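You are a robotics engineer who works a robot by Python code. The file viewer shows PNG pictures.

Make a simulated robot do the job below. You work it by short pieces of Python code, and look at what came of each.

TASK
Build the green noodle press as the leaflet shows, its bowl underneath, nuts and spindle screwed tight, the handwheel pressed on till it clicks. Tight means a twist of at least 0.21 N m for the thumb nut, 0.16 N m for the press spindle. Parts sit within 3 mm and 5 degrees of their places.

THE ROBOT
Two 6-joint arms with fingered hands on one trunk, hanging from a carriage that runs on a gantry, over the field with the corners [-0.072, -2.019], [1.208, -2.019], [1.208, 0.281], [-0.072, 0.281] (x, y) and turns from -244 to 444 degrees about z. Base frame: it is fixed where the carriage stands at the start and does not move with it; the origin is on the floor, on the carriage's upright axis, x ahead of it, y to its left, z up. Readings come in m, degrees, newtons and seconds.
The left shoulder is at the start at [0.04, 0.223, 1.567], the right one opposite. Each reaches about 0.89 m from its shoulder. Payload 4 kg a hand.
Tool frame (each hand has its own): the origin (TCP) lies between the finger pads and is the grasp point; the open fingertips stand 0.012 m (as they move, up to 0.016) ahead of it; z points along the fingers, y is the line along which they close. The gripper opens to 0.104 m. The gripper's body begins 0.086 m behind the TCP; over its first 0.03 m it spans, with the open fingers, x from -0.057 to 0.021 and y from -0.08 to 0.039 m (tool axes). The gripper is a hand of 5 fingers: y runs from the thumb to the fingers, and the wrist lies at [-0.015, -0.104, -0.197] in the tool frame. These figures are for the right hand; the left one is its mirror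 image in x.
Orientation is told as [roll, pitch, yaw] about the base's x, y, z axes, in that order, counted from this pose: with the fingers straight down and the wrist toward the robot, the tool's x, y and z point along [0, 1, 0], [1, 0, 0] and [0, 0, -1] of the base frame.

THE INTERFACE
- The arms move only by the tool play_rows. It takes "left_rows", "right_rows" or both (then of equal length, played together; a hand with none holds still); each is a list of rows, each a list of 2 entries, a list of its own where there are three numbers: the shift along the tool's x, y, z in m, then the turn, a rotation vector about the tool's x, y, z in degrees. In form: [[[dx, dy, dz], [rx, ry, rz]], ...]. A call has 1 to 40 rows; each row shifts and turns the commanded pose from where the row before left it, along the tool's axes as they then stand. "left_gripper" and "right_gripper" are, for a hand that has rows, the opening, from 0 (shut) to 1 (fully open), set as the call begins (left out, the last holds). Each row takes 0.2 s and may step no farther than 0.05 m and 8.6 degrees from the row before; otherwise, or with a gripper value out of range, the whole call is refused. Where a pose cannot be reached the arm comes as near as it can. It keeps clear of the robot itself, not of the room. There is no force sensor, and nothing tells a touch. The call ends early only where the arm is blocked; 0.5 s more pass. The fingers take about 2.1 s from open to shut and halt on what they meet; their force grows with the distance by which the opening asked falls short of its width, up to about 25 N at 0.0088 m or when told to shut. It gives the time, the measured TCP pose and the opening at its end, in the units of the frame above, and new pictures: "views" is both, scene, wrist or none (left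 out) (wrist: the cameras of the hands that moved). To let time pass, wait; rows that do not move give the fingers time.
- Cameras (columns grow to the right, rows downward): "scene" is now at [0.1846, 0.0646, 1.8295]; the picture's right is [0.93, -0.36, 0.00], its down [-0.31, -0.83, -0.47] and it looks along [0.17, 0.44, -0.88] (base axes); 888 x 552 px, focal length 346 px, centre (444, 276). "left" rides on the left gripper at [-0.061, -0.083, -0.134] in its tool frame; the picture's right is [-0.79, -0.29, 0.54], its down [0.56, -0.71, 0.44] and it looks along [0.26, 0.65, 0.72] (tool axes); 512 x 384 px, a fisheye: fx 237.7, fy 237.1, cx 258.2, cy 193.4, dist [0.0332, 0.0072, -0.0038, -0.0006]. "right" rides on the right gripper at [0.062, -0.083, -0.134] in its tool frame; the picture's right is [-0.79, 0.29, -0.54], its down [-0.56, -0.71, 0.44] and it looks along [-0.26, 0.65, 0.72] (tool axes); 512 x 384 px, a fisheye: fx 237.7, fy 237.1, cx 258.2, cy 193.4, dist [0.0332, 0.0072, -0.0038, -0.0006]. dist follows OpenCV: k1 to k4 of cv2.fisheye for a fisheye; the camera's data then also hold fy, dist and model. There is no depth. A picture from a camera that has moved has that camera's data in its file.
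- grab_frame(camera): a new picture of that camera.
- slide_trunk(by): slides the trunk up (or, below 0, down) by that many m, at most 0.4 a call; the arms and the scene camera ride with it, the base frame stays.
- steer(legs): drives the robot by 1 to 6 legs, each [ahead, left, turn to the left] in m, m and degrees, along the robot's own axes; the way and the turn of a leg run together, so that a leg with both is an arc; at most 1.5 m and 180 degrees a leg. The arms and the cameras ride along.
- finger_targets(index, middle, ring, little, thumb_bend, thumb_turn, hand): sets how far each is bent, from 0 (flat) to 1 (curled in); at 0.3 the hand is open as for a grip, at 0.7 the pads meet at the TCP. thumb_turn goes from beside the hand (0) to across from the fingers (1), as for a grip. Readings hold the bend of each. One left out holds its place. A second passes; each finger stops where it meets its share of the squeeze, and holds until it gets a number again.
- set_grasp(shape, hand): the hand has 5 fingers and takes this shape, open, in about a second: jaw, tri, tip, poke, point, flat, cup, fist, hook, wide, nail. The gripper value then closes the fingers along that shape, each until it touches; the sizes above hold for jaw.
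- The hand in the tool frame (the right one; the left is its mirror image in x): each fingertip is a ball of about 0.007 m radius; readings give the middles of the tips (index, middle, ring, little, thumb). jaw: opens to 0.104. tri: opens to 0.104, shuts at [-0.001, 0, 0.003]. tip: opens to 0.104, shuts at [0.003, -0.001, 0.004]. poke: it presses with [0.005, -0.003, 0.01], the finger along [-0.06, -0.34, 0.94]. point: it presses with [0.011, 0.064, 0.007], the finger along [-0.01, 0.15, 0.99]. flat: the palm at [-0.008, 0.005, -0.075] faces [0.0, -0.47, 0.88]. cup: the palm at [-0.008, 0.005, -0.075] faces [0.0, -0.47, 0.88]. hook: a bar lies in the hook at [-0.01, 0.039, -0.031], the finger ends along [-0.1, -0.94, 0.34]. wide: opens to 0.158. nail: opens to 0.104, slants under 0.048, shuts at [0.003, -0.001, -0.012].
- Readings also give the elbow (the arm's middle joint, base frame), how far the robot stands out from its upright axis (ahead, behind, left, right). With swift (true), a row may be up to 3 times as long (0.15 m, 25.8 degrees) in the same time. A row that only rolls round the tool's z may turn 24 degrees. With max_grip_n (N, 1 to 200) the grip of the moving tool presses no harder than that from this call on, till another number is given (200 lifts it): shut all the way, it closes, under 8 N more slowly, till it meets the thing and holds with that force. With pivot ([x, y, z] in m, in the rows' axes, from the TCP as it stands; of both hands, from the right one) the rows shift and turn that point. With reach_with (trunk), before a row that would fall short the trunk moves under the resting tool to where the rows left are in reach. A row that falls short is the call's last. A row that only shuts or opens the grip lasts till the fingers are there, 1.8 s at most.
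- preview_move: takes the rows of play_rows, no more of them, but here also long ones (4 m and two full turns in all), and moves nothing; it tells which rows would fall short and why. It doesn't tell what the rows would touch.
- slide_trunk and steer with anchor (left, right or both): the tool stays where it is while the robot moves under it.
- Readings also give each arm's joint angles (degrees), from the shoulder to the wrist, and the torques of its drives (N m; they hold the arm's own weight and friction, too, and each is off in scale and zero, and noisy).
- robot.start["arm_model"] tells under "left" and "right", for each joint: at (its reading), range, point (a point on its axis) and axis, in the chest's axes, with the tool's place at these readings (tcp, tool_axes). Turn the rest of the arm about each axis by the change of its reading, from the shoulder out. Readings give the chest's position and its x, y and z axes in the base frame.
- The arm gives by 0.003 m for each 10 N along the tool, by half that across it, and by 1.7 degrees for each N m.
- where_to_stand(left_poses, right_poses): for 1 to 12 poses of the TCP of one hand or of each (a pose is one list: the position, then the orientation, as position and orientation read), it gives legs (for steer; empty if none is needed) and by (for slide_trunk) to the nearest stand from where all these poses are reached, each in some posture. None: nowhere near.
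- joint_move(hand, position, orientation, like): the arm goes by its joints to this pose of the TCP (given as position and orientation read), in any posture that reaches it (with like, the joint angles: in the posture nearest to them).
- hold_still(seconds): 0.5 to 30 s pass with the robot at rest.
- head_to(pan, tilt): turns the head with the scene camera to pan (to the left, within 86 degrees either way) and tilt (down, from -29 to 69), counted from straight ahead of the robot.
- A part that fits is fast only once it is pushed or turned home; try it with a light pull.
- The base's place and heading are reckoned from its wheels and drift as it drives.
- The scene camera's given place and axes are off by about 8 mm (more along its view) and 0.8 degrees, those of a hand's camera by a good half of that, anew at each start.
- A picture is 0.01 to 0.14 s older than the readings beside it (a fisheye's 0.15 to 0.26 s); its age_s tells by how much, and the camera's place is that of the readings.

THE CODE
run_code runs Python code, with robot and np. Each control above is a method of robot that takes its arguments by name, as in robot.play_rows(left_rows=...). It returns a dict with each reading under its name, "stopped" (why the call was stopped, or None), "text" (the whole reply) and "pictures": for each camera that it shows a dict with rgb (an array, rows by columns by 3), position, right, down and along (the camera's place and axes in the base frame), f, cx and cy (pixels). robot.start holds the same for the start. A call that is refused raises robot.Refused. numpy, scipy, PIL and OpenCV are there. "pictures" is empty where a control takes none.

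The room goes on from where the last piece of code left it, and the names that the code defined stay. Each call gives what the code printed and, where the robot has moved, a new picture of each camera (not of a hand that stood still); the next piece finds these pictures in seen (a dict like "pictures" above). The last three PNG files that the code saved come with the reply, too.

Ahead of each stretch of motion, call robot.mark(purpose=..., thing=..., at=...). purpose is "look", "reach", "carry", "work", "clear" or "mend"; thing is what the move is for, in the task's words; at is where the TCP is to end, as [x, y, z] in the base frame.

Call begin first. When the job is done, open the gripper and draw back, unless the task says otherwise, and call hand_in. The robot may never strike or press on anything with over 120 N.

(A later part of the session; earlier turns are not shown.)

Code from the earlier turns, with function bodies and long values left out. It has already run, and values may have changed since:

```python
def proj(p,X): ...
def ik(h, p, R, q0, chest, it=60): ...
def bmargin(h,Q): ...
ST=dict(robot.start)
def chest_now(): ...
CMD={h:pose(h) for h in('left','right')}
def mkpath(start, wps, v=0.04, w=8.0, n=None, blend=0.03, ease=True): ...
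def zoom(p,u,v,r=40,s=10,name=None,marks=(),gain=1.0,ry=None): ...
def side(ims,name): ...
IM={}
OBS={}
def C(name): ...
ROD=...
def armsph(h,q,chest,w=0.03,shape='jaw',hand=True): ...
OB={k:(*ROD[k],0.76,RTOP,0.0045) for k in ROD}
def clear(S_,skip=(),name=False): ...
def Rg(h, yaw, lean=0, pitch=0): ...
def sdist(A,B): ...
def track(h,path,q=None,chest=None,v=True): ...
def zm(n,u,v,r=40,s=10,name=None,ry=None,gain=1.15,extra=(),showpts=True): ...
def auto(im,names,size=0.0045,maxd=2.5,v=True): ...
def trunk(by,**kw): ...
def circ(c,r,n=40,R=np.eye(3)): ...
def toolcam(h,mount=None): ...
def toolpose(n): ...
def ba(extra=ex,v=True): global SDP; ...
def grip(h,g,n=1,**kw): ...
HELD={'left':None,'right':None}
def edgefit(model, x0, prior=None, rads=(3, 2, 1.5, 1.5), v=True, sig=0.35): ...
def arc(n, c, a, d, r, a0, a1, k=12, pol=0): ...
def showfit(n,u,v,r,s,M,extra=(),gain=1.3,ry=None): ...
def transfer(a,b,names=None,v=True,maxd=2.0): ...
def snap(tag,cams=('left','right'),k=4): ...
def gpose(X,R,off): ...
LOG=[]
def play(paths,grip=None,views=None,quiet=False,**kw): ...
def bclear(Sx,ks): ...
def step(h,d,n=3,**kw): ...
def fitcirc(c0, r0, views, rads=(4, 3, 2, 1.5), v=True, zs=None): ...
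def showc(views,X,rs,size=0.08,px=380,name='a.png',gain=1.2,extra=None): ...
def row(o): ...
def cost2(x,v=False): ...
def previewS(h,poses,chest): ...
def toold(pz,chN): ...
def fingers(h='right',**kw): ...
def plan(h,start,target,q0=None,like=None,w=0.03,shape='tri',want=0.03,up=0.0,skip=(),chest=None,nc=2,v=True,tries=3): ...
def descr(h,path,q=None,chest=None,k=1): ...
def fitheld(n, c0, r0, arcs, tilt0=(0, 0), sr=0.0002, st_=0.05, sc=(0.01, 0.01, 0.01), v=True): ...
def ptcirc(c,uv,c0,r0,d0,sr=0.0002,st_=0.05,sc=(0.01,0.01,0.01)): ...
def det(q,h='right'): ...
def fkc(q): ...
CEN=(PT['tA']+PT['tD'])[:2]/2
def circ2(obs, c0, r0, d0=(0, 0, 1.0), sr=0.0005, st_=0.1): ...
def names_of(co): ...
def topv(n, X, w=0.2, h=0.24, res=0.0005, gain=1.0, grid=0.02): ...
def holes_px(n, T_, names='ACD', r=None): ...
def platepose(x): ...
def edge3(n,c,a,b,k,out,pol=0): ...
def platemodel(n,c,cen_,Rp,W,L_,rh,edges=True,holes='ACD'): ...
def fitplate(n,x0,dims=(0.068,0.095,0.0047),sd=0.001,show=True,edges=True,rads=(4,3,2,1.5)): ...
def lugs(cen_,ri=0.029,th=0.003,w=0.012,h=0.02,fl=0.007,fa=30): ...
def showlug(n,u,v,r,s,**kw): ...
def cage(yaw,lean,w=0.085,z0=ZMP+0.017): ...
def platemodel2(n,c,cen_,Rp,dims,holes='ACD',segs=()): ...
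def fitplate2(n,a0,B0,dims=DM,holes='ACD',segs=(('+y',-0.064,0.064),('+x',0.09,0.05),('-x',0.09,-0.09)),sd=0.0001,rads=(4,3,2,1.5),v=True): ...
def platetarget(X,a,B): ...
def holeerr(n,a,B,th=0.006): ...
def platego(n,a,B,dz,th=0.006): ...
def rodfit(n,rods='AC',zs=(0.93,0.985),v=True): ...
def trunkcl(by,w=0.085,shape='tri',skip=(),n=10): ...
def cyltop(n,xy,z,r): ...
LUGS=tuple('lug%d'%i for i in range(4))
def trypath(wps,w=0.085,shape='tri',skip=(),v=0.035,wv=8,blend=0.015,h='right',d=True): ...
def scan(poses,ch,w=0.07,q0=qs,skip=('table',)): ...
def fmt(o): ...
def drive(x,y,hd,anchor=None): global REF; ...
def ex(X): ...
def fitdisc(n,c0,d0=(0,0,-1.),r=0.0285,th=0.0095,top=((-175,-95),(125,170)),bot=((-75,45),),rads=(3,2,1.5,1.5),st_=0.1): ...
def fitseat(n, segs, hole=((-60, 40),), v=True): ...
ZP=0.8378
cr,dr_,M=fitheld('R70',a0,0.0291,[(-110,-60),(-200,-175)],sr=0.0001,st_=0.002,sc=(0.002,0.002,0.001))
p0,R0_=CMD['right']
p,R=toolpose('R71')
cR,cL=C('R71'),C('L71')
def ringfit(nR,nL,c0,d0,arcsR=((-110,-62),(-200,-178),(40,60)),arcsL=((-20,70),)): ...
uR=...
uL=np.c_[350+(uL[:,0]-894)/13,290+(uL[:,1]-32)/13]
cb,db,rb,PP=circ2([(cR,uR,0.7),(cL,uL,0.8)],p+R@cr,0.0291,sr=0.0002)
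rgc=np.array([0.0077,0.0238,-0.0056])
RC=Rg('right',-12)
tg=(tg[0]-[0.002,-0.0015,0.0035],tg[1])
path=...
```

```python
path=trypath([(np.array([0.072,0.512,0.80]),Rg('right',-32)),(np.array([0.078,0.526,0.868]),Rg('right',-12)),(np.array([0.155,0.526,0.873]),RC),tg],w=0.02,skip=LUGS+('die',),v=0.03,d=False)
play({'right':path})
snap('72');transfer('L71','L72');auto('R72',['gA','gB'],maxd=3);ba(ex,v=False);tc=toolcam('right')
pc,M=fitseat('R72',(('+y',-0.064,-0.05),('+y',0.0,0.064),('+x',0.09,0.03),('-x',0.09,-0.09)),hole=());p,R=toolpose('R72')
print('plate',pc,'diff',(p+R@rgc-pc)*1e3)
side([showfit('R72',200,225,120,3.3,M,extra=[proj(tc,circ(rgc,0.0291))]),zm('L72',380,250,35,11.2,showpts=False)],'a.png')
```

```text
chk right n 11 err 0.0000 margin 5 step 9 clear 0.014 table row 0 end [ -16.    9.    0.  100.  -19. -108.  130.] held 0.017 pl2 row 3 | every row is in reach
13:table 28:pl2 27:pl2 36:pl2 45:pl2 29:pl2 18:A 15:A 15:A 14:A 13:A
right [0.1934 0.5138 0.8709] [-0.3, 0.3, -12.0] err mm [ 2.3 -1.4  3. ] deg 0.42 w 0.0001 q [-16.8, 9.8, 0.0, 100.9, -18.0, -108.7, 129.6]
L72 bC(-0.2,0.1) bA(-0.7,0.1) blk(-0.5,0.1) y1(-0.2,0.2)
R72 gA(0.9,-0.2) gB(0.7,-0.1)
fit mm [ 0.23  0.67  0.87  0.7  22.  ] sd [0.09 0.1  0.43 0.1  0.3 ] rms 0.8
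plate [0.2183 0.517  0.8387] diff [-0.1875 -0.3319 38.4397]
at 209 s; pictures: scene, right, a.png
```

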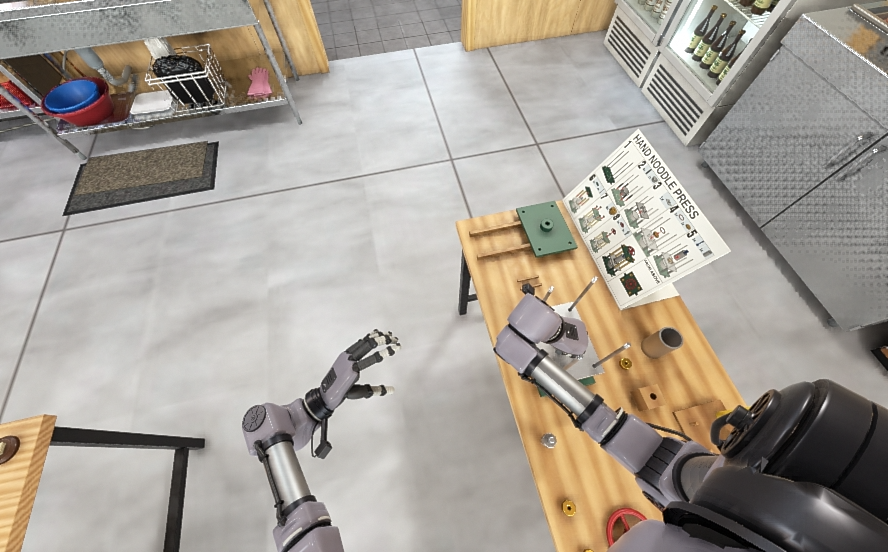

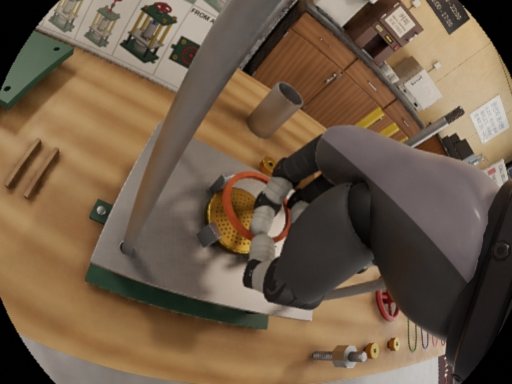

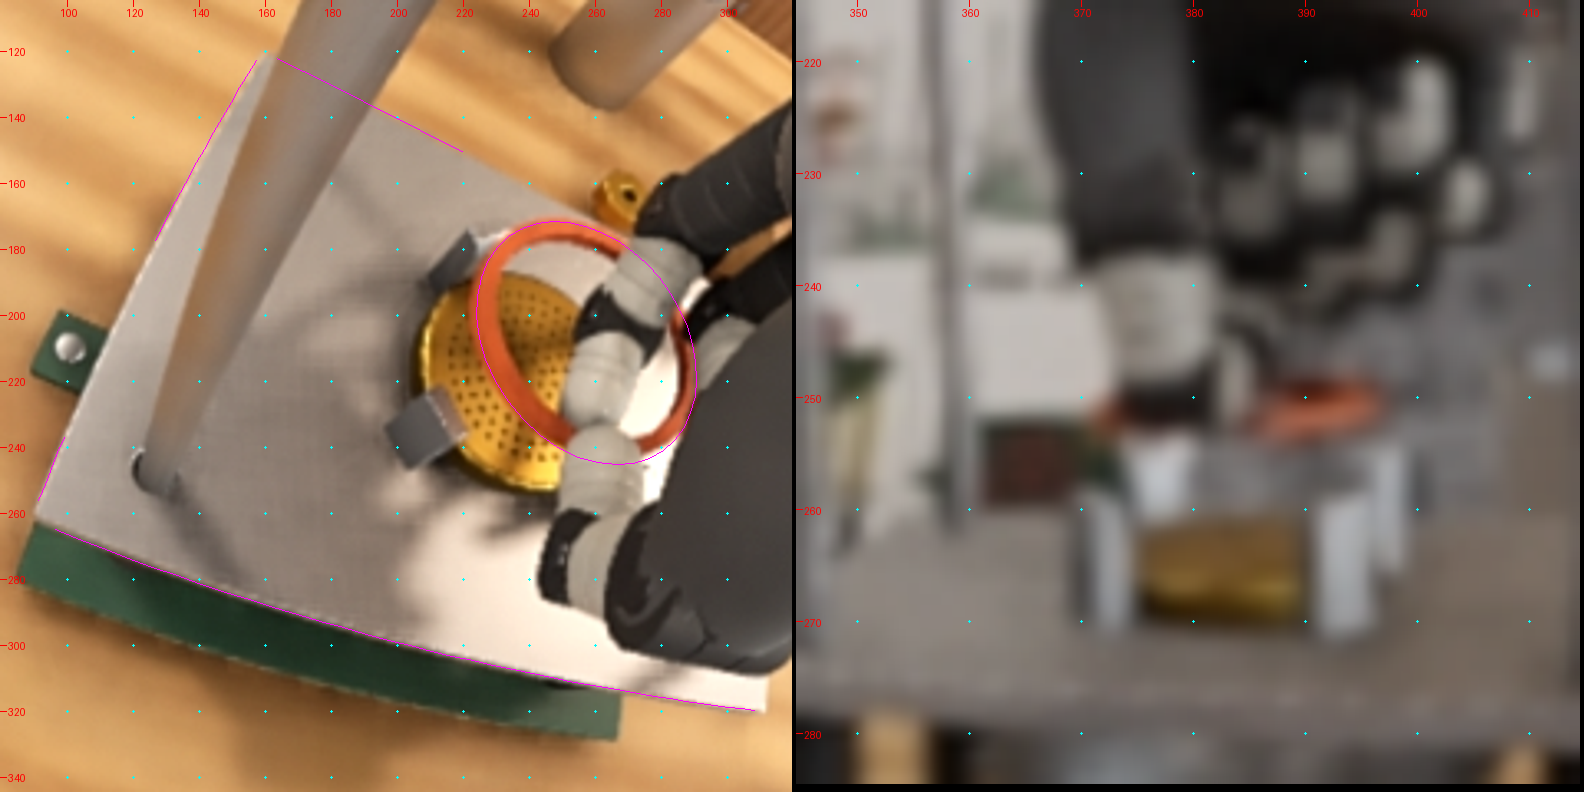

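```python
p,R=CMD['right'];l=np.array([0.0,0.0003,0])
play({'right':[(p+l-[0,0,d],R) for d in(0.004,0.010,0.016,0.021,0.025,0.027)]});print(ST['right_joint torques'],LOG[-2]['tq'],ST['right_fingertips'])
snap('73');transfer('R72','R73',names=['gA','gB']);ba(ex,v=False);pc,M=fitseat('R73',(('+y',-0.064,-0.05),('+y',0.0,0.04),('+x',0.06,0.03),('-x',0.09,-0.09)),hole=());p,R=toolpose('R73')
print('plate',pc,'diff',(p+R@rgc-pc)*1e3)
side([zoom(IM['R73'],245,215,60,6.5,marks=[proj(C('R73'),circ(pc+[0,0,0.011],0.0291))]),zm('L73',382,258,28,14,showpts=False)],'a.png')
```

```text
right [0.1924 0.5146 0.8451] [-0.3, 0.3, -12.0] err mm [ 1.3 -0.9  4.2] deg 0.42 w 0.0001 q [-15.8, 8.8, 0.0, 95.2, -18.6, -104.1, 130.8]
[3.21, 3.62, -0.01, 6.68, -1.35, -0.29, 0.38] [ 2.91  3.43 -0.65  6.35 -1.35 -0.3   0.35] [[0.0054, 0.0049, -0.0128], [-0.0102, -0.003, -0.0575], [-0.0268, -0.0044, -0.0639], [-0.043, -0.0087, -0.0689], [0.0009, -0.0077, -0.0142]]
R73 gB(-1.1,0.6)
fit mm [-0.79  0.61  1.2   0.84 22.  ] sd [0.07 0.1  0.28 0.08 0.3 ] rms 0.85
plate [0.2172 0.5169 0.839 ] diff [ 0.5767 -0.3975 12.0932]
at 210 s; pictures: scene, right, a.png
```

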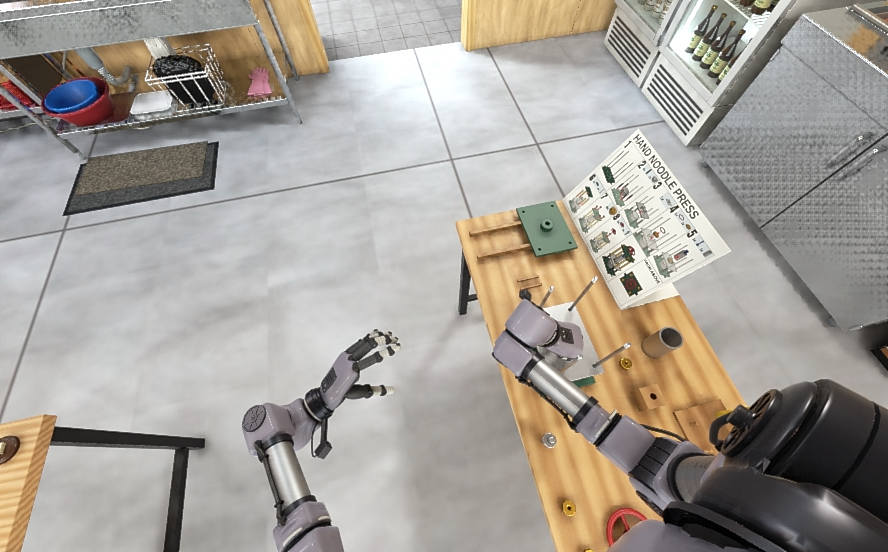

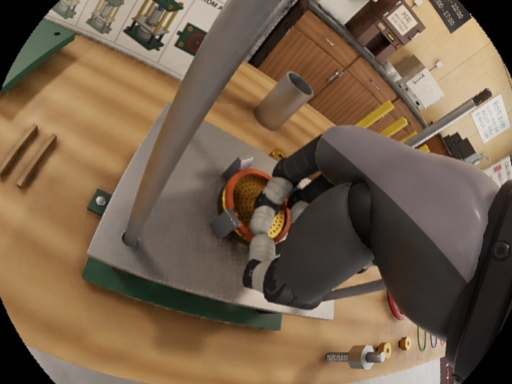

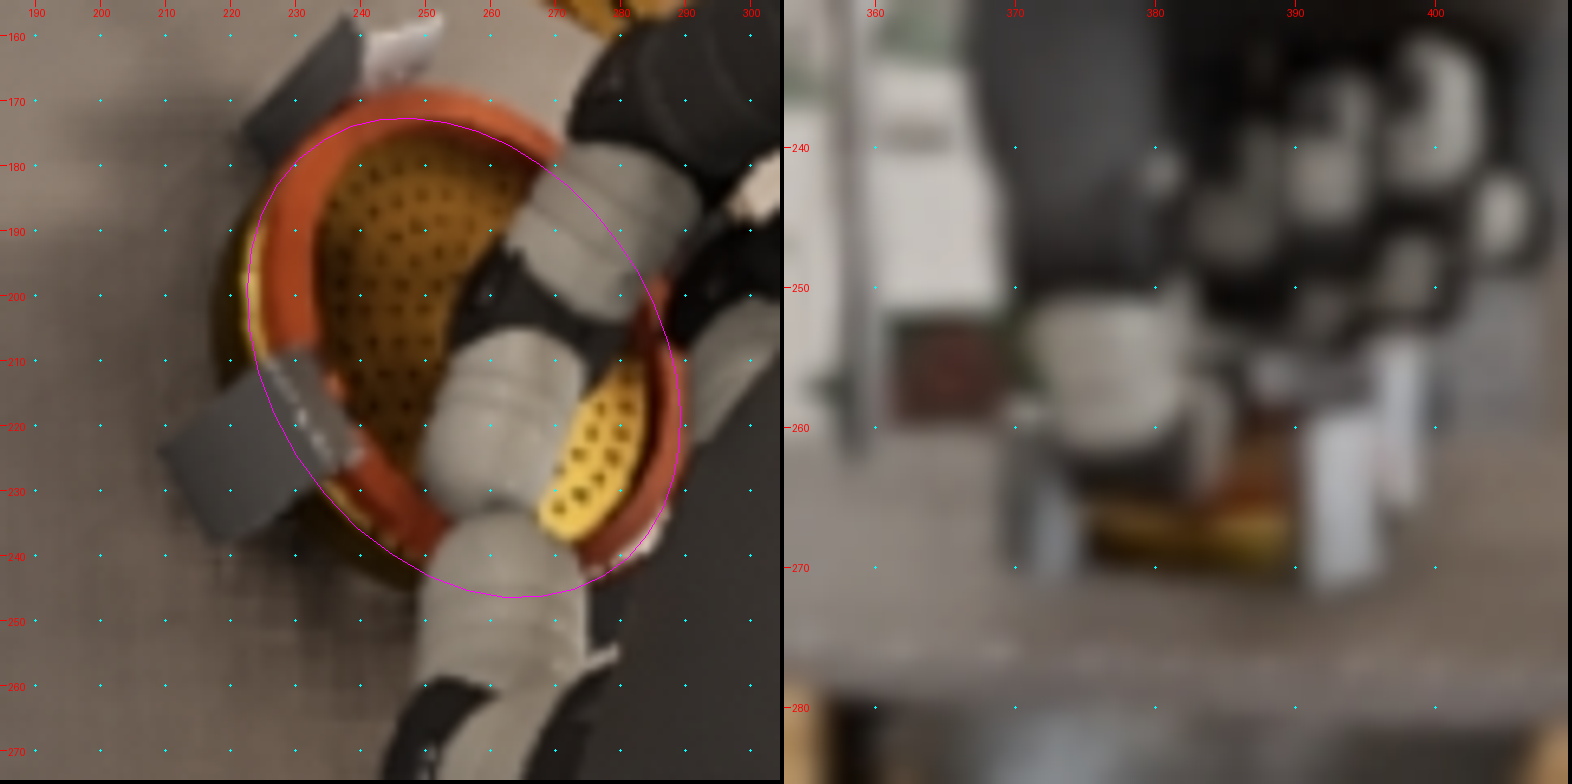

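```python
step('right',[0,0,-0.0018],1)
robot.mark(purpose='clear',thing='O-ring',at=[0.192,0.515,0.88])
grip('right',0.12,n=1,max_grip_n=200)
step('right',[0,0,0.034],3);print(ST['right_fingertips'])
snap('74');transfer('R72','R74',names=['gA','gB']);ba(ex,v=False);pc,M=fitseat('R74',(('+y',-0.064,-0.05),('+y',0.0,0.04),('+x',0.06,0.03),('-x',0.09,-0.09)),hole=())
side([zoom(IM['R74'],240,220,55,7.1,marks=[proj(C('R74'),circ(pc+[0,0,0.0125],0.0291))]),zm('L74',382,258,28,14,showpts=False)],'a.png')
```

```text
right [0.1934 0.5143 0.8437] [-0.2, 0.3, -12.0] err mm [ 2.3 -1.2  4.6] deg 0.36 w 0.0003 q [-15.8, 8.7, 0.0, 94.9, -18.7, -103.9, 130.9]
w 0.0127 tips [[0.0064, 0.0116, -0.0118], [-0.0105, -0.0042, -0.0476], [-0.0257, -0.0085, -0.0556], [-0.0415, -0.0104, -0.0616], [-0.0001, -0.0141, -0.013]] bend [0.73, 0.93, 0.95, 0.97, 0.5, 1.0] t 212.1
right [0.1935 0.5148 0.8767] [-0.3, 0.3, -11.9] err mm [ 2.4 -0.7  3.6] deg 0.44 w 0.0129 q [-16.9, 10.1, 0.0, 102.0, -17.8, -109.7, 129.3]
[[0.0064, 0.0116, -0.0118], [-0.0105, -0.0035, -0.0468], [-0.0257, -0.0085, -0.0556], [-0.0415, -0.0104, -0.0616], [-0.0001, -0.0141, -0.013]]
R74 gA(-1.3,-1.1) gB(-0.5,-1.2)
fit mm [ 0.05  0.32  1.84  0.82 22.  ] sd [0.09 0.1  0.47 0.09 0.3 ] rms 0.71
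at 213 s; pictures: scene, right, a.png
```

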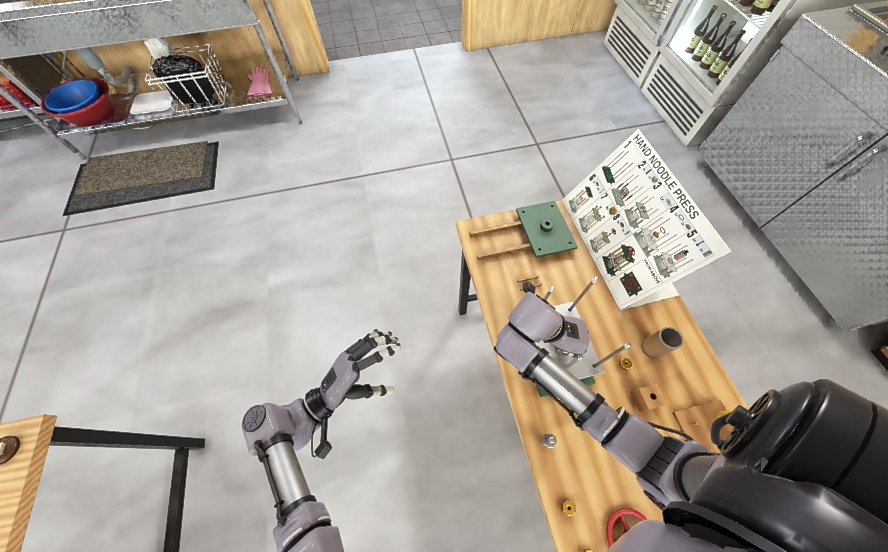

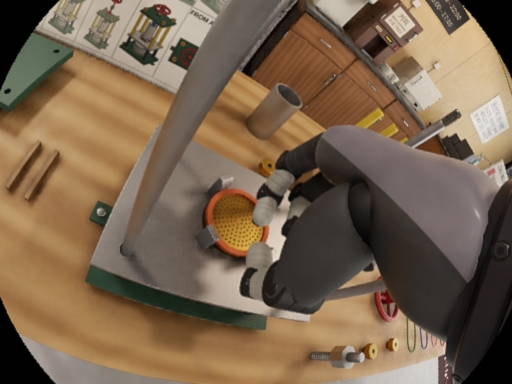

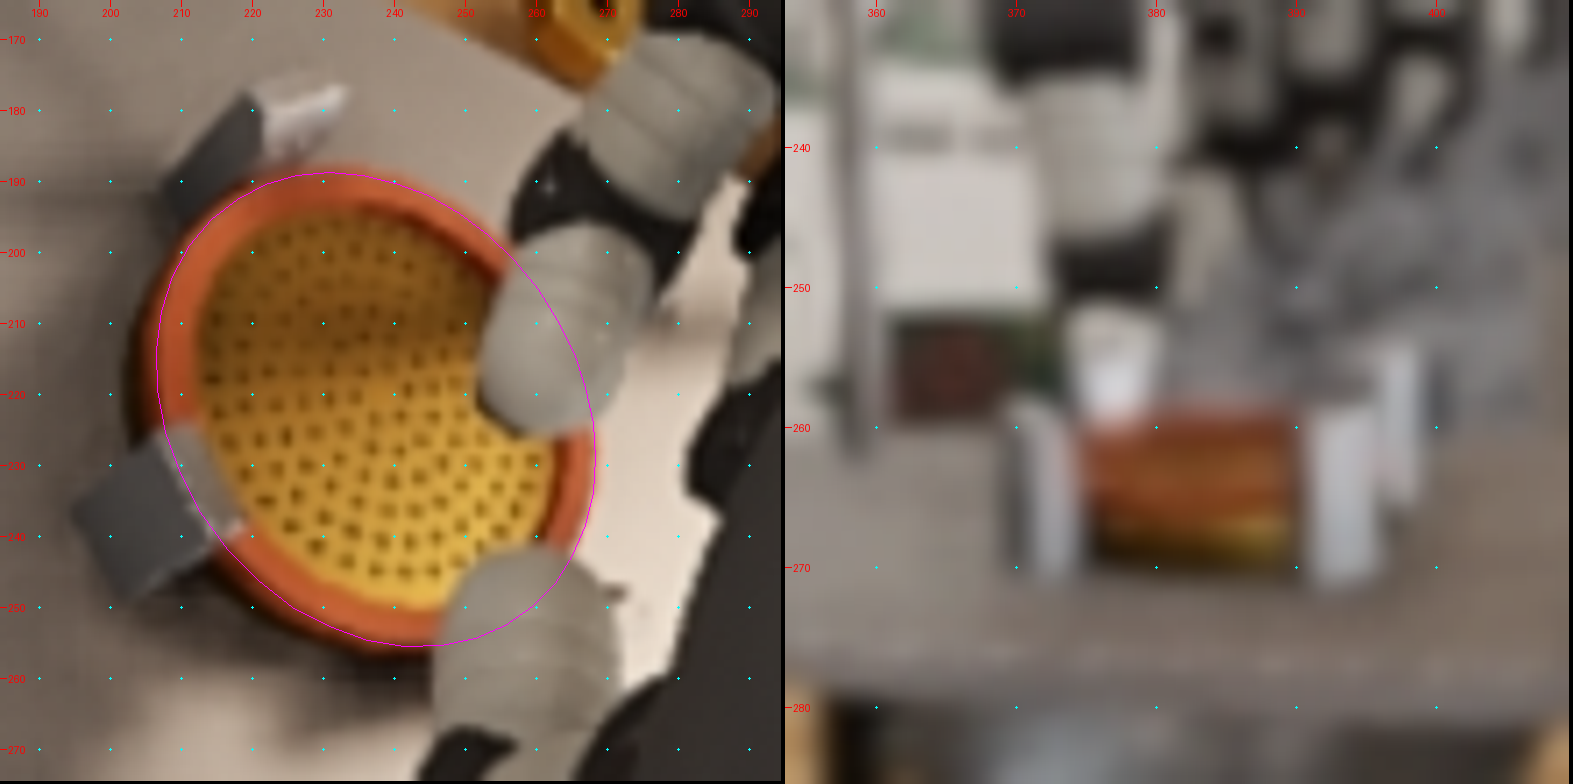

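```python
HELD['right']=None;OB['die']=(CEN[0],CEN[1],0.83,ZP+0.013,0.029)
def best(X,k=8,cams='RL'):
    o=[]
    for n in IM:
        if n[0] not in cams or not any(i==n for i,_ in OBS): continue
        c=C(n);uv=proj(c,X);d=np.linalg.norm(X-c['position'])
        if 12<uv[0]<c['rgb'].shape[1]-12 and 12<uv[1]<c['rgb'].shape[0]-12 and (X-c['position'])@c['along']>0:
            # leave out what the own hand hides
            u_,v_=uv if n[0]=='R' else (516-uv[0],uv[1])
            if u_>255 and 125<v_<320 and not(u_<310 and v_<140): continue
            o.append((round(d/c['f']*1e3,2),n,uv.round().tolist()))
    o.sort(key=lambda a:a[0]);return o[:k]
for nm,X in(('barrel',[0.486,0.463,0.80]),('plunger',[0.349,0.18,0.80]),('y1',[0.557,0.266,0.85]),('y4',[0.557,0.086,0.85])): print(nm,best(np.array(X),10))
vs=[n for _,n,_ in best(np.array([0.486,0.463,0.80]),4)]
showc(vs,np.array([0.486,0.463,0.79]),[(0.486,0.463,0.832,0.029),(0.486,0.463,0.7414,0.029)],size=0.075,px=390)
vs=[n for _,n,_ in best(np.array([0.349,0.18,0.80]),4)]
showc(vs,np.array([0.349,0.18,0.80]),[(0.349,0.18,0.862,0.012),(0.349,0.18,0.7414,0.024)],size=0.085,px=390,name='b.png')
```

```text
barrel [(np.float64(0.73), 'R21', [72.0, 256.0]), (np.float64(0.94), 'R7', [163.0, 138.0]), (np.float64(1.41), 'R6', [157.0, 203.0]), (np.float64(1.47), 'R1', [29.0, 220.0]), (np.float64(1.65), 'R42', [333.0, 108.0]), (np.float64(1.65), 'R43', [335.0, 107.0]), (np.float64(1.66), 'R41', [328.0, 109.0]), (np.float64(1.7), 'R66', [300.0, 123.0]), (np.float64(1.77), 'R73', [286.0, 97.0]), (np.float64(1.78), 'R65', [287.0, 135.0])]
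plunger [(np.float64(2.2), 'R71', [349.0, 72.0]), (np.float64(2.22), 'R68', [350.0, 75.0]), (np.float64(2.23), 'R67', [343.0, 82.0]), (np.float64(2.39), 'L0', [497.0, 249.0])]
y1 [(np.float64(0.76), 'R27', [155.0, 118.0]), (np.float64(0.9), 'R21', [356.0, 338.0]), (np.float64(1.22), 'R1', [192.0, 254.0]), (np.float64(1.24), 'R0', [34.0, 208.0]), (np.float64(1.37), 'R15', [445.0, 368.0]), (np.float64(1.41), 'R14', [420.0, 369.0]), (np.float64(2.22), 'L0', [408.0, 187.0]), (np.float64(2.33), 'R73', [371.0, 119.0]), (np.float64(2.4), 'L4', [458.0, 152.0]), (np.float64(2.62), 'R31', [351.0, 327.0])]
y4 [(np.float64(1.14), 'R0', [171.0, 302.0]), (np.float64(2.06), 'R4', [43.0, 182.0]), (np.float64(2.53), 'L0', [467.0, 141.0]), (np.float64(2.7), 'R11', [348.0, 361.0]), (np.float64(2.73), 'R9', [347.0, 361.0]), (np.float64(2.73), 'R10', [346.0, 361.0]), (np.float64(2.79), 'R58', [371.0, 364.0]), (np.float64(2.79), 'R59', [373.0, 364.0]), (np.float64(2.81), 'R61', [356.0, 364.0]), (np.float64(2.82), 'R60', [356.0, 364.0])]
at 213 s; pictures: a.png, b.png
```

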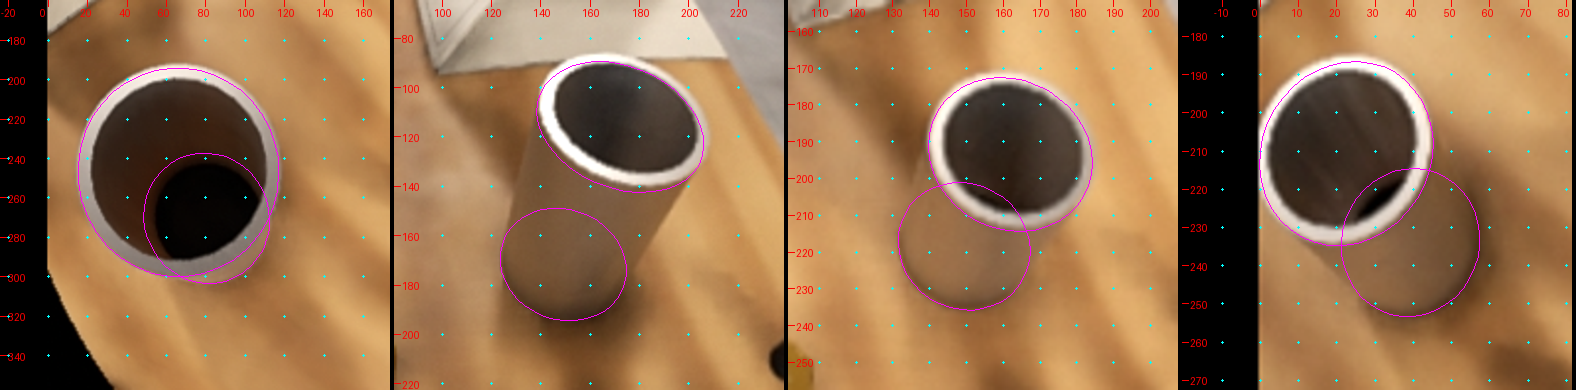

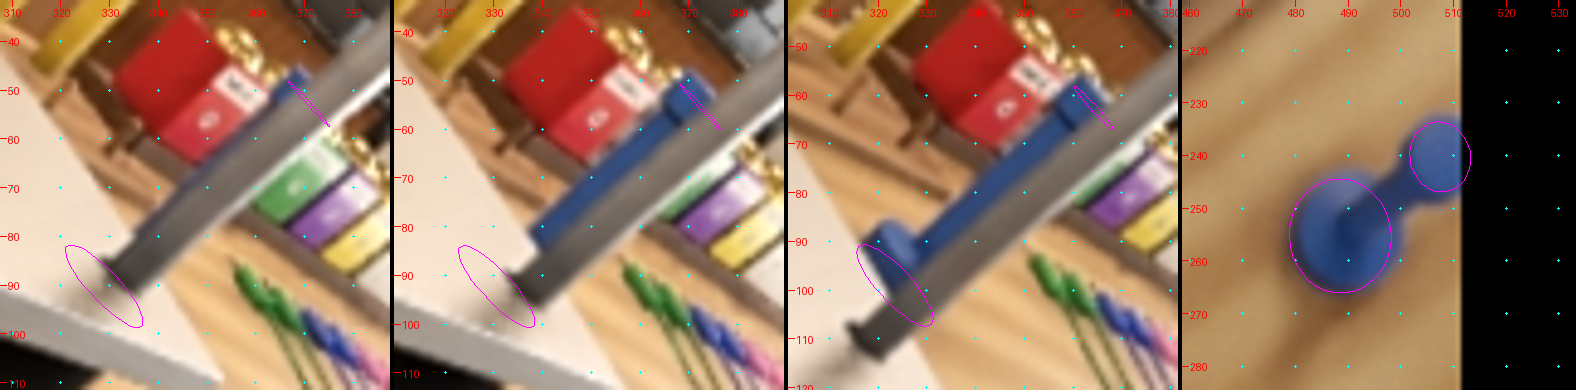

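```python
xb,M=fitcirc(np.array([0.486,0.4635,0.834]),0.0288,[('R21',0,350),('R7',0,350),('R6',0,350),('R65',100,260),('R72',100,260)],rads=(3,2,1.5))
xi,M=fitcirc(xb[:3],0.025,[('R21',0,350,1),('R7',0,350,1),('R6',0,350,1)],rads=(2,1.5))
BAR=xb[:3].copy();OB['barrel']=(BAR[0],BAR[1],0.74,BAR[2],0.0295)
PLG=np.array([0.349,0.18,0.865])
def feas(p_,R_,ch,w=0.05,skip=(),seeds=([-10,0,0,85,-40,-85,100],[-30,20,0,90,-20,-70,60],[-20,30,0,80,10,-70,130])):
    for s in seeds:
        q,e=ik('right',np.array(p_,float),R_,np.array(s,float),ch,it=40)[:2]
        if e<0.001 and q[5]<-18 and q[1]>-7.5 and q[3]>20 and bmargin('right',q[None])[0]>4 and abs(q[4])<100:
            if clear(armsph('right',q,ch,w,'tri',hand=False),('table',)+tuple(skip))>0.02: return q
    return None
def yaws(seq,ch,ys=range(-60,121,15),**kw):
    return [y for y in ys if all(feas(p_,Rg('right',y),ch,**kw) is not None for p_ in seq)]
def rng(l): return '%d..%d'%(l[0],l[-1])+('*' if len(l)!=(l[-1]-l[0])//15+1 else '') if l else '-'
import time;t0=time.time()
for y0,hd in((0.116,100),(0.06,100),(0.0,100),(0.06,88),(0.0,88),(-0.05,92)):
    for z in(1.46,1.54,1.62):
        ch=np.array([-0.067,y0,z,hd])
        S={'bar':[(*BAR[:2],0.815)],'barpl':[(*CEN,0.925),(*CEN,0.955)],'plg':[(*PLG[:2],0.852)],'plgin':[(*CEN,1.065),(*CEN,0.96)],'y1':[(0.557,0.266,0.895),(0.557,0.266,0.98)],'y4':[(0.557,0.086,0.895),(0.557,0.086,0.98)]}
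        if z>1.6:
            for k in 'ABCD': S[k]=[(*ROD[k],1.17)]
        print(y0,hd,z,' '.join('%s %s'%(k,rng(yaws(v,ch))) for k,v in S.items()))
print(time.time()-t0)
```

```text
fit mm [486.45 463.14 833.04  29.27] sd [0.06 0.07 0.17 0.05] rms 1.43
fit mm [486.07 462.22 836.29  24.47] sd [0.05 0.07 0.12 0.04] rms 0.83
0.116 100 1.46 bar -60..60* barpl -15..120 plg -45..0 plgin 15..120 y1 - y4 -
0.116 100 1.54 bar 0..30 barpl -30..120 plg -60..45 plgin 0..120 y1 -45..-30 y4 -
0.116 100 1.62 bar - barpl -60..120 plg -60..30 plgin -30..120 y1 -60..15 y4 -60..-30 A 90..120 B 0..90 C 60..120 D 0..120
0.06 100 1.46 bar 15..105 barpl -15..120 plg -60..30 plgin 15..120 y1 - y4 -
0.06 100 1.54 bar 15..30 barpl -45..120 plg -60..60 plgin 0..120 y1 -60..0 y4 -
0.06 100 1.62 bar - barpl -30..120 plg -60..45 plgin -30..120 y1 -45..15 y4 -60..0 A 75..120 B 0..120 C 0..120* D 0..120
0.0 100 1.46 bar 15..105 barpl -15..120 plg -60..60 plgin 15..120 y1 - y4 -
0.0 100 1.54 bar - barpl -45..120 plg -60..45 plgin -15..120 y1 -60..30 y4 -
0.0 100 1.62 bar - barpl 15..120 plg -60..45 plgin -15..120 y1 -30..15 y4 -60..0 A 60..120 B 0..120 C -15..120 D -30..120
0.06 88 1.46 bar 15..120 barpl 75..120 plg -60..60 plgin 75..120 y1 -60..-15 y4 -
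0.06 88 1.54 bar - barpl 60..120 plg -60..120* plgin 75..120 y1 -60..45 y4 -60..-45
0.06 88 1.62 bar - barpl 45..120 plg -60..30 plgin 75..120 y1 -30..15 y4 -60..0 A 105..120 B 45..120 C 105..120 D -30..120
0.0 88 1.46 bar 15..90 barpl 75..120 plg -60..120 plgin 75..120 y1 -45..15 y4 -
0.0 88 1.54 bar - barpl 60..120 plg -60..120* plgin 75..120 y1 -60..60 y4 -60..0
0.0 88 1.62 bar - barpl 45..120 plg -60..120* plgin 60..120 y1 0..15 y4 -60..15 A 105..120 B 30..120 C 105..120 D -30..120
-0.05 92 1.46 bar 30..75 barpl -15..120* plg -60..120 plgin 45..120 y1 -45..30 y4 -
-0.05 92 1.54 bar - barpl 15..120 plg -60..120* plgin 30..120 y1 -45..60 y4 -60..0
-0.05 92 1.62 bar - barpl 90..105 plg -60..120* plgin 45..120 y1 15..15 y4 -60..15 A 90..120 B -15..120 C 75..120 D 0..120
24.794337511062622
at 213 s; pictures: none, as the robot has not moved
```

```python
BAR=np.array([0.4863,0.4628,0.834]);OB['barrel']=(BAR[0],BAR[1],0.74,BAR[2],0.0295)
ch=np.array(chest_now())
for z in(1.436,1.46,1.49):
    ch[2]=z
    for yaw in(15,30,45,60):
        print(z,yaw,fmt(scan([((*CEN,0.955),Rg('right',yaw)),((0.33,0.51,0.955),Rg('right',yaw)),((*BAR[:2],0.95),Rg('right',yaw)),((*BAR[:2],0.815),Rg('right',yaw))],ch,q0=np.array(ST['right_joint angles']))))
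```

```text
1.436 15 17,122,-105,107 c74 | 65,125,-85,152 c83 | X | 42,82,-50,134 c71
1.436 30 19,124,-94,99 c76 | X | X | 42,80,-39,132 c94
1.436 45 24,126,-83,92 c70 | X | X | 43,74,-26,137 c99
1.436 60 31,127,-71,89 c71 | X | X | 47,65,-14,168 c75
1.46 15 16,117,-101,108 c78 | 49,119,-87,136 c72 | X | 38,76,-48,130 c69
1.46 30 17,120,-90,99 c76 | 53,119,-76,132 c77 | X | 38,73,-36,128 c94
1.46 45 21,121,-79,92 c70 | X | X | 39,68,-23,135 c99
1.46 60 27,122,-67,86 c71 | X | X | X
1.49 15 14,111,-96,109 c83 | 40,112,-85,128 c66 | X | 34,67,-44,127 c68
1.49 30 15,114,-85,99 c75 | 42,113,-74,122 c73 | X | 34,64,-32,127 c94
1.49 45 18,115,-74,92 c70 | 46,112,-61,119 c77 | X | 35,58,-18,137 c99
1.49 60 23,116,-63,85 c70 | 52,109,-49,121 c87 | X | X
at 213 s; pictures: none, as the robot has not moved
```

```python
for y0,hd in((0.02,100),(0.04,100),(0.04,103)):
  for z in(1.46,1.49):
    ch=np.array([-0.067,y0,z,hd])
    for yaw in(30,45,60):
        print(y0,hd,z,yaw,fmt(scan([((*CEN,0.955),Rg('right',yaw)),((0.33,0.51,0.955),Rg('right',yaw)),((*BAR[:2],0.90),Rg('right',yaw)),((*BAR[:2],0.815),Rg('right',yaw))],ch,q0=np.array(ST['right_joint angles']))),'||',fmt(scan([((*PLG[:2],0.852),Rg('right',yaw-30)),((0.37,0.45,1.07),Rg('right',yaw)),((*CEN,1.07),Rg('right',yaw))],ch,q0=np.array([-40,20,0,100,-10,-60,90.]))))
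```

```text
0.02 100 1.46 30 0,93,-82,70 c83 | 18,95,-80,73 c54 | 38,82,-58,82 c65 | 28,58,-43,81 c57 || 11,104,-72,119 c99 | 46,123,-96,89 c99 | 0,109,-100,58 c99
0.02 100 1.46 45 2,98,-75,57 c77 | 22,99,-72,63 c65 | 41,83,-47,72 c92 | 31,60,-33,67 c81 || 13,104,-61,113 c99 | 72,126,-74,105 c99 | 2,114,-94,47 c99
0.02 100 1.46 60 5,102,-69,44 c75 | 27,101,-64,52 c71 | 45,83,-36,58 c99 | 33,61,-25,45 c99 || 15,102,-49,108 c99 | X | 139,125,-55,160 c99
0.02 100 1.49 30 0,88,-78,73 c82 | 16,89,-75,75 c53 | 34,74,-53,81 c64 | 26,46,-36,83 c59 || 10,97,-68,121 c99 | 39,119,-92,85 c99 | 0,105,-95,61 c99
0.02 100 1.49 45 2,92,-70,60 c76 | 20,93,-67,63 c65 | 37,76,-43,69 c90 | 28,48,-26,67 c82 || 11,96,-57,115 c99 | 51,121,-78,85 c99 | 2,110,-89,49 c99
0.02 100 1.49 60 5,96,-64,46 c74 | 24,95,-59,51 c71 | 40,76,-33,53 c99 | 30,50,-19,41 c95 || 14,95,-45,110 c99 | X | 7,115,-85,39 c99
0.04 100 1.46 30 0,97,-82,70 c83 | 18,99,-81,75 c53 | 39,85,-58,85 c68 | 29,62,-43,83 c59 || 11,104,-70,121 c99 | 52,127,-94,97 c99 | 0,112,-100,57 c99
0.04 100 1.46 45 1,101,-75,57 c77 | 23,102,-72,64 c65 | 43,86,-46,76 c96 | 31,63,-33,70 c84 || 12,104,-59,115 c99 | X | 2,117,-95,46 c99
0.04 100 1.46 60 5,105,-69,44 c75 | 28,104,-63,54 c70 | 46,85,-34,63 c99 | 34,64,-24,49 c99 || 15,102,-47,111 c99 | X | 136,129,-58,160 c99
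0.04 100 1.49 30 0,91,-78,73 c82 | 17,93,-76,76 c53 | 35,78,-53,84 c66 | 26,51,-37,85 c60 || 10,97,-66,122 c99 | 43,122,-91,90 c99 | 0,109,-95,61 c99
0.04 100 1.49 45 1,96,-70,60 c76 | 20,96,-67,65 c65 | 38,79,-42,73 c93 | 28,52,-27,70 c84 || 11,96,-55,117 c99 | 58,124,-75,94 c99 | 2,114,-90,49 c99
0.04 100 1.49 60 5,99,-64,46 c74 | 25,99,-59,53 c71 | 41,78,-32,57 c99 | 30,53,-19,45 c99 || 13,94,-43,113 c99 | X | 7,118,-85,39 c99
0.04 103 1.46 30 2,99,-84,73 c81 | 23,101,-82,80 c54 | 43,86,-57,92 c75 | 31,64,-43,88 c63 || 12,105,-70,125 c99 | X | 3,115,-103,61 c99
0.04 103 1.46 45 5,103,-77,61 c76 | 27,104,-72,71 c67 | 46,86,-44,84 c99 | 34,64,-32,76 c91 || 13,103,-59,119 c99 | X | 138,131,-62,171 c99
0.04 103 1.46 60 9,107,-70,49 c73 | 33,106,-62,61 c70 | 50,85,-31,74 c99 | 36,64,-22,57 c99 || 15,101,-47,116 c99 | X | 13,124,-92,44 c99
0.04 103 1.49 30 2,94,-80,76 c81 | 21,95,-77,80 c54 | 38,79,-53,90 c72 | 28,53,-37,89 c64 || 10,97,-66,126 c99 | 56,125,-87,107 c99 | 3,111,-98,64 c99
0.04 103 1.49 45 5,98,-72,63 c75 | 25,98,-67,70 c67 | 41,79,-41,80 c99 | 30,54,-26,76 c90 || 11,96,-55,121 c99 | X | 6,116,-92,54 c99
0.04 103 1.49 60 8,101,-65,50 c73 | 29,100,-58,60 c70 | 44,79,-29,66 c99 | 32,54,-17,53 c99 || 14,94,-44,118 c99 | X | 12,120,-86,45 c99
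at 213 s; pictures: none, as the robot has not moved
```

```python
robot.mark(purpose='reach',thing='barrel',at=[0.486,0.463,0.815])
trunk(0.045)
path=trypath([(np.array([0.205,0.516,0.945]),Rg('right',-2)),(np.array([0.235,0.516,0.96]),Rg('right',28))],w=0.03,skip=LUGS+('die',),d=False)
NS=np.array([-0.067,0.02,1.481,100.]);q=track('right',path,v=False)[0][-1];c0_=np.array(chest_now())
for f in np.linspace(0,1,5):
    ch=c0_+(NS-c0_)*f;ch[2]=c0_[2];q,e=ik('right',*path[-1],q,ch)[:2];print(ch.round(3),q.round(),round(e,4),clear(armsph('right',q,ch,0.04,'tri'),name=True),clear(armsph('left',np.array(ST['left_joint angles']),ch,0.104,'jaw'),name=True),sdist(armsph('right',q,ch,0.04,'tri'),armsph('left',np.array(ST['left_joint angles']),ch,0.104,'jaw')))
```

```text
trunk [-0.0664, 0.116, 1.481] 0.04500000000000015
left [-0.1952  0.5179  1.0127] [-50.2, -50.7, 63.7] err mm [-0.3  2.1  1.6] deg 0.16 w 0.1037 q [19.8, -8.2, 0.0, 55.4, 90.2, -90.8, -75.0]
right [0.1935 0.5141 0.9217] [-0.3, 0.3, -12.0] err mm [ 2.4 -1.4  3.6] deg 0.42 w 0.0129 q [-17.0, 10.1, 0.0, 102.1, -17.8, -109.7, 129.3]
chk right n 7 err 0.0000 margin 6 step 5 clear 0.016 A row 0 end [-35.  20.   0. 117. -19. -89. 104.]  | every row is in reach
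15:A 23:A 20:B 19:B 20:B 21:B 22:B
[ -0.066   0.116   1.481 118.882] [-35.  20.   0. 117. -19. -89. 104.] 0.0 (np.float64(0.022364758611996438), 'B') (np.float64(0.21682335530022445), 'table') 0.2670570982979418
[ -0.067   0.092   1.481 114.162] [-25.  17.   0. 112. -22. -88.  94.] 0.0 (np.float64(0.02233016991619556), 'B') (np.float64(0.21682335530022445), 'table') 0.21888868840886921
[ -0.067   0.068   1.481 109.441] [-15.  12.   0. 106. -25. -87.  86.] 0.0001 (np.float64(0.022320443431040102), 'B') (np.float64(0.21682335530022445), 'table') 0.17179950127065158
[ -0.067   0.044   1.481 104.721] [ -6.   7.   0.  99. -29. -85.  79.] 0.0001 (np.float64(0.022310284812144497), 'B') (np.float64(0.21682335530022445), 'table') 0.1272925091102049
[ -0.067   0.02    1.481 100.   ] [  2.   2.   0.  91. -33. -81.  74.] 0.0001 (np.float64(0.022300092149696644), 'B') (np.float64(0.19022736779735014), 'A') 0.08732431841237297
at 214 s; pictures: scene, right, left
```

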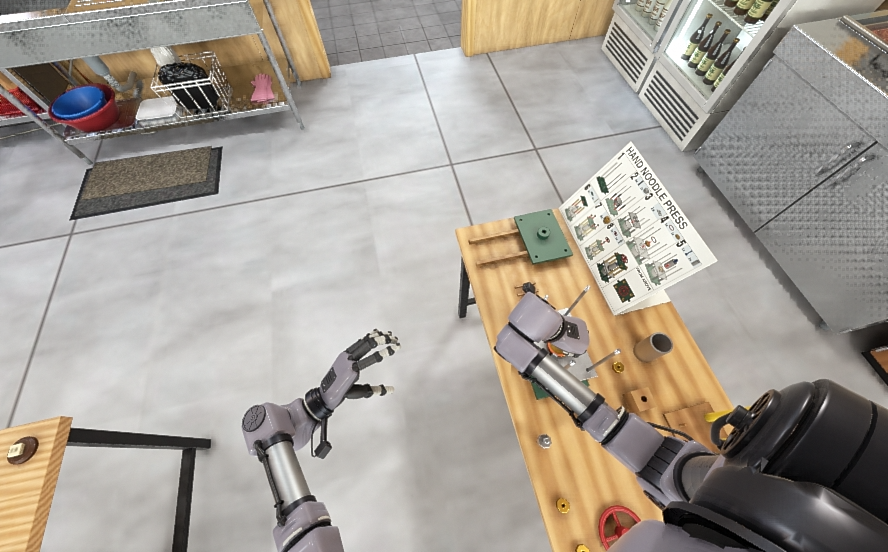

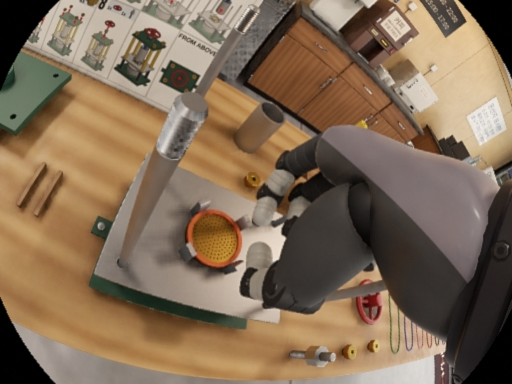

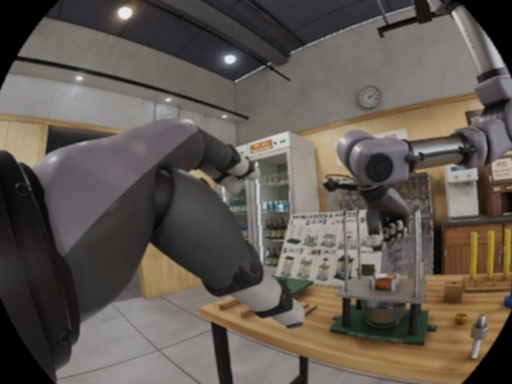

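```python
snap('75');transfer('R74','R75',names=['gA','gB']);auto('R75',['gA','gB','gD','n1'],maxd=3)
path=trypath([(np.array([0.203,0.517,0.95]),Rg('right',-2)),(np.array([0.222,0.522,0.975]),Rg('right',28))],w=0.03,skip=LUGS+('die',),d=False)
play({'right':path})
r=drive(-0.067,0.02,100,anchor='right')
snap('76');side([zm('R76',256,192,190,2.05,ry=190),zm('L76',256,192,190,2.05,ry=190)],'a.png')
```

```text
R75 gA(-0.7,0.0) gB(-0.5,0.0)
R75 gA(-0.4,0.0) gB(-0.3,-0.2) n1(0.1,-0.5)
chk right n 7 err 0.0000 margin 6 step 6 clear 0.016 A row 0 end [-33.  19.   0. 119. -20. -92. 101.]  | every row is in reach
16:A 26:A 25:B 25:B 27:B 29:B 31:D
right [0.2244 0.5223 0.9801] [0.0, 0.6, 28.0] err mm [2.4 0.3 5.1] deg 0.60 w 0.0129 q [-33.5, 20.3, 0.0, 120.2, -18.8, -92.7, 101.6]
None [-0.0679  0.0227  1.4816 99.6479]
left [-0.0581  0.4435  1.0128] [-50.2, -50.6, 44.4] err mm [-0.4  0.9  1.7] deg 0.23 w 0.1037 q [19.7, -8.2, 0.0, 55.4, 90.2, -90.9, -75.0]
right [0.2271 0.5215 0.98  ] [-0.2, 0.4, 27.5] err mm [ 5.1 -0.5  5. ] deg 0.67 w 0.0129 q [3.6, 1.0, 0.0, 92.5, -33.9, -84.7, 72.0]
at 219 s; pictures: scene, right, left, a.png
```

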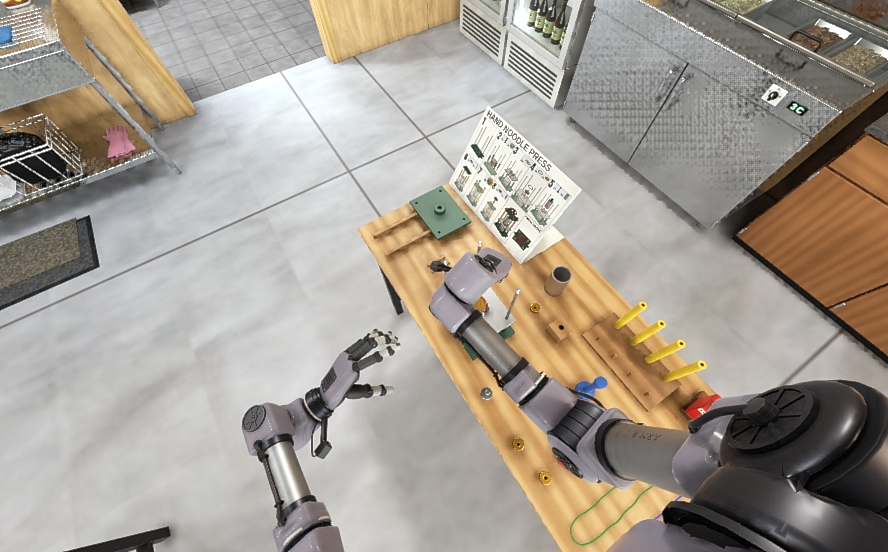

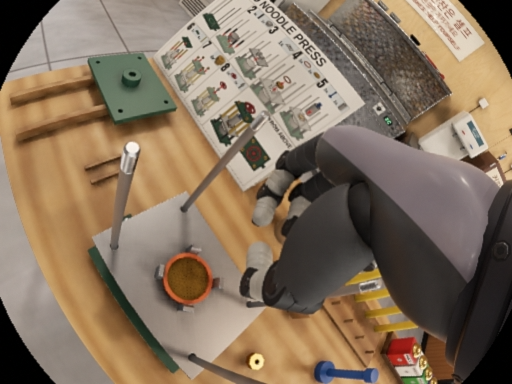

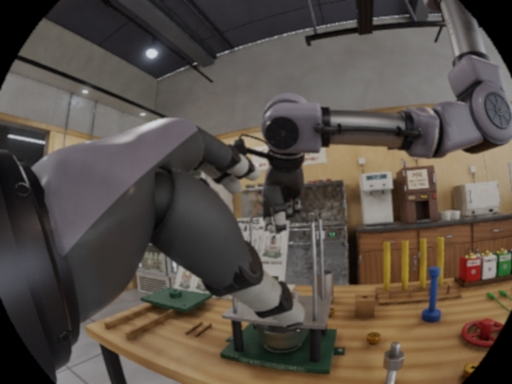

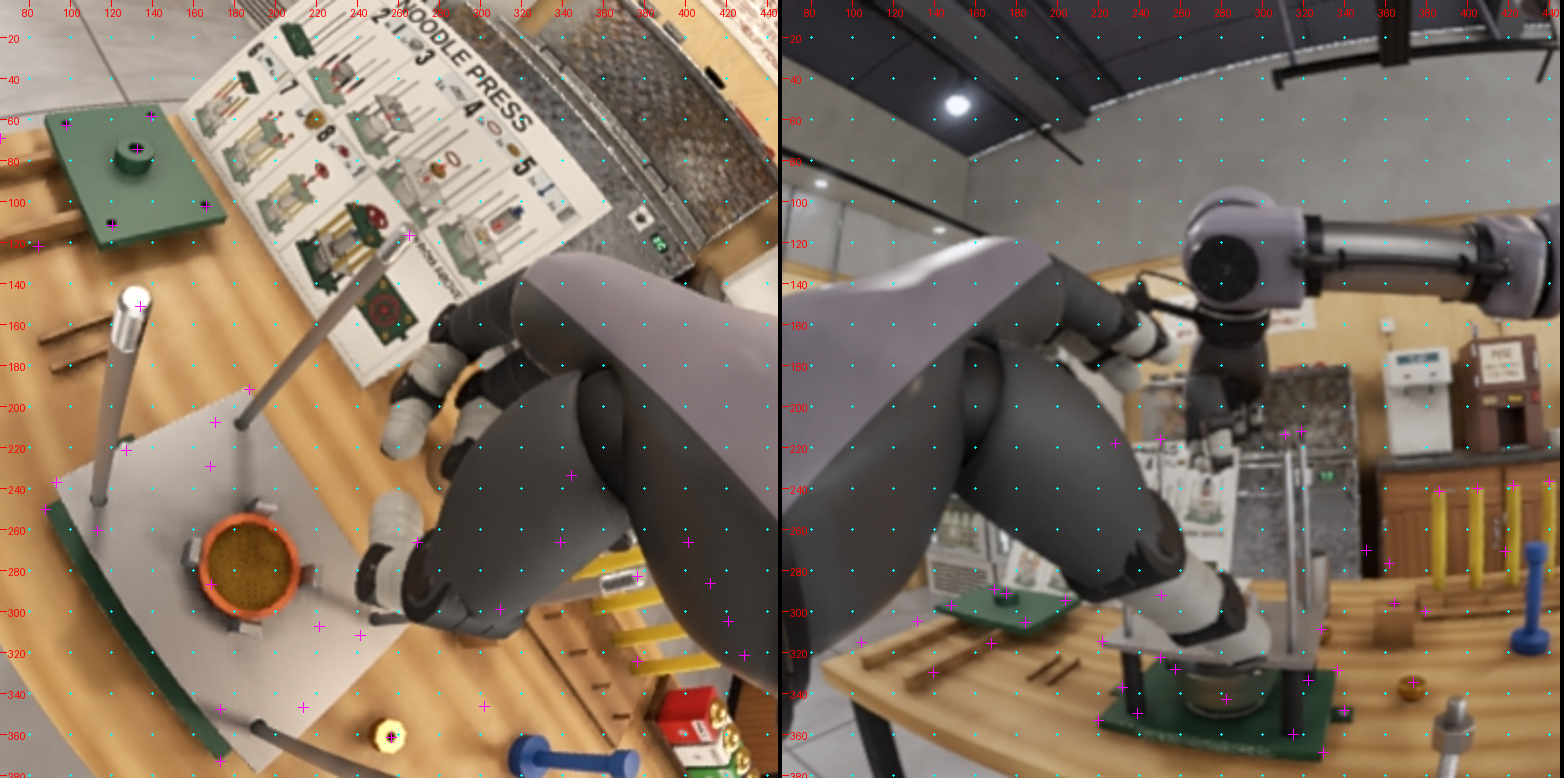

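```python
auto('R76',['gA','gB','gC','gD','boss','n2'],maxd=3)
side([zm('R76',132,148,10,14),zm('R76',263,116,10,14),zm('R76',93,236,10,14),zm('R76',186,191,10,14),zm('R76',173,372,10,14)],'a.png')
side([zm('L76',220,352,10,14),zm('L76',330,368,10,14),zm('L76',340,349,10,14),zm('L76',386,241,10,14),zm('L76',440,238,10,14)],'b.png')
```

```text
R76 gA(-0.7,-0.9) gB(-0.5,-0.8) gC(-0.5,-0.8) gD(-0.3,-0.8) boss(-0.4,-1.0) n2(-0.0,0.2)
at 219 s; pictures: a.png, b.png
```

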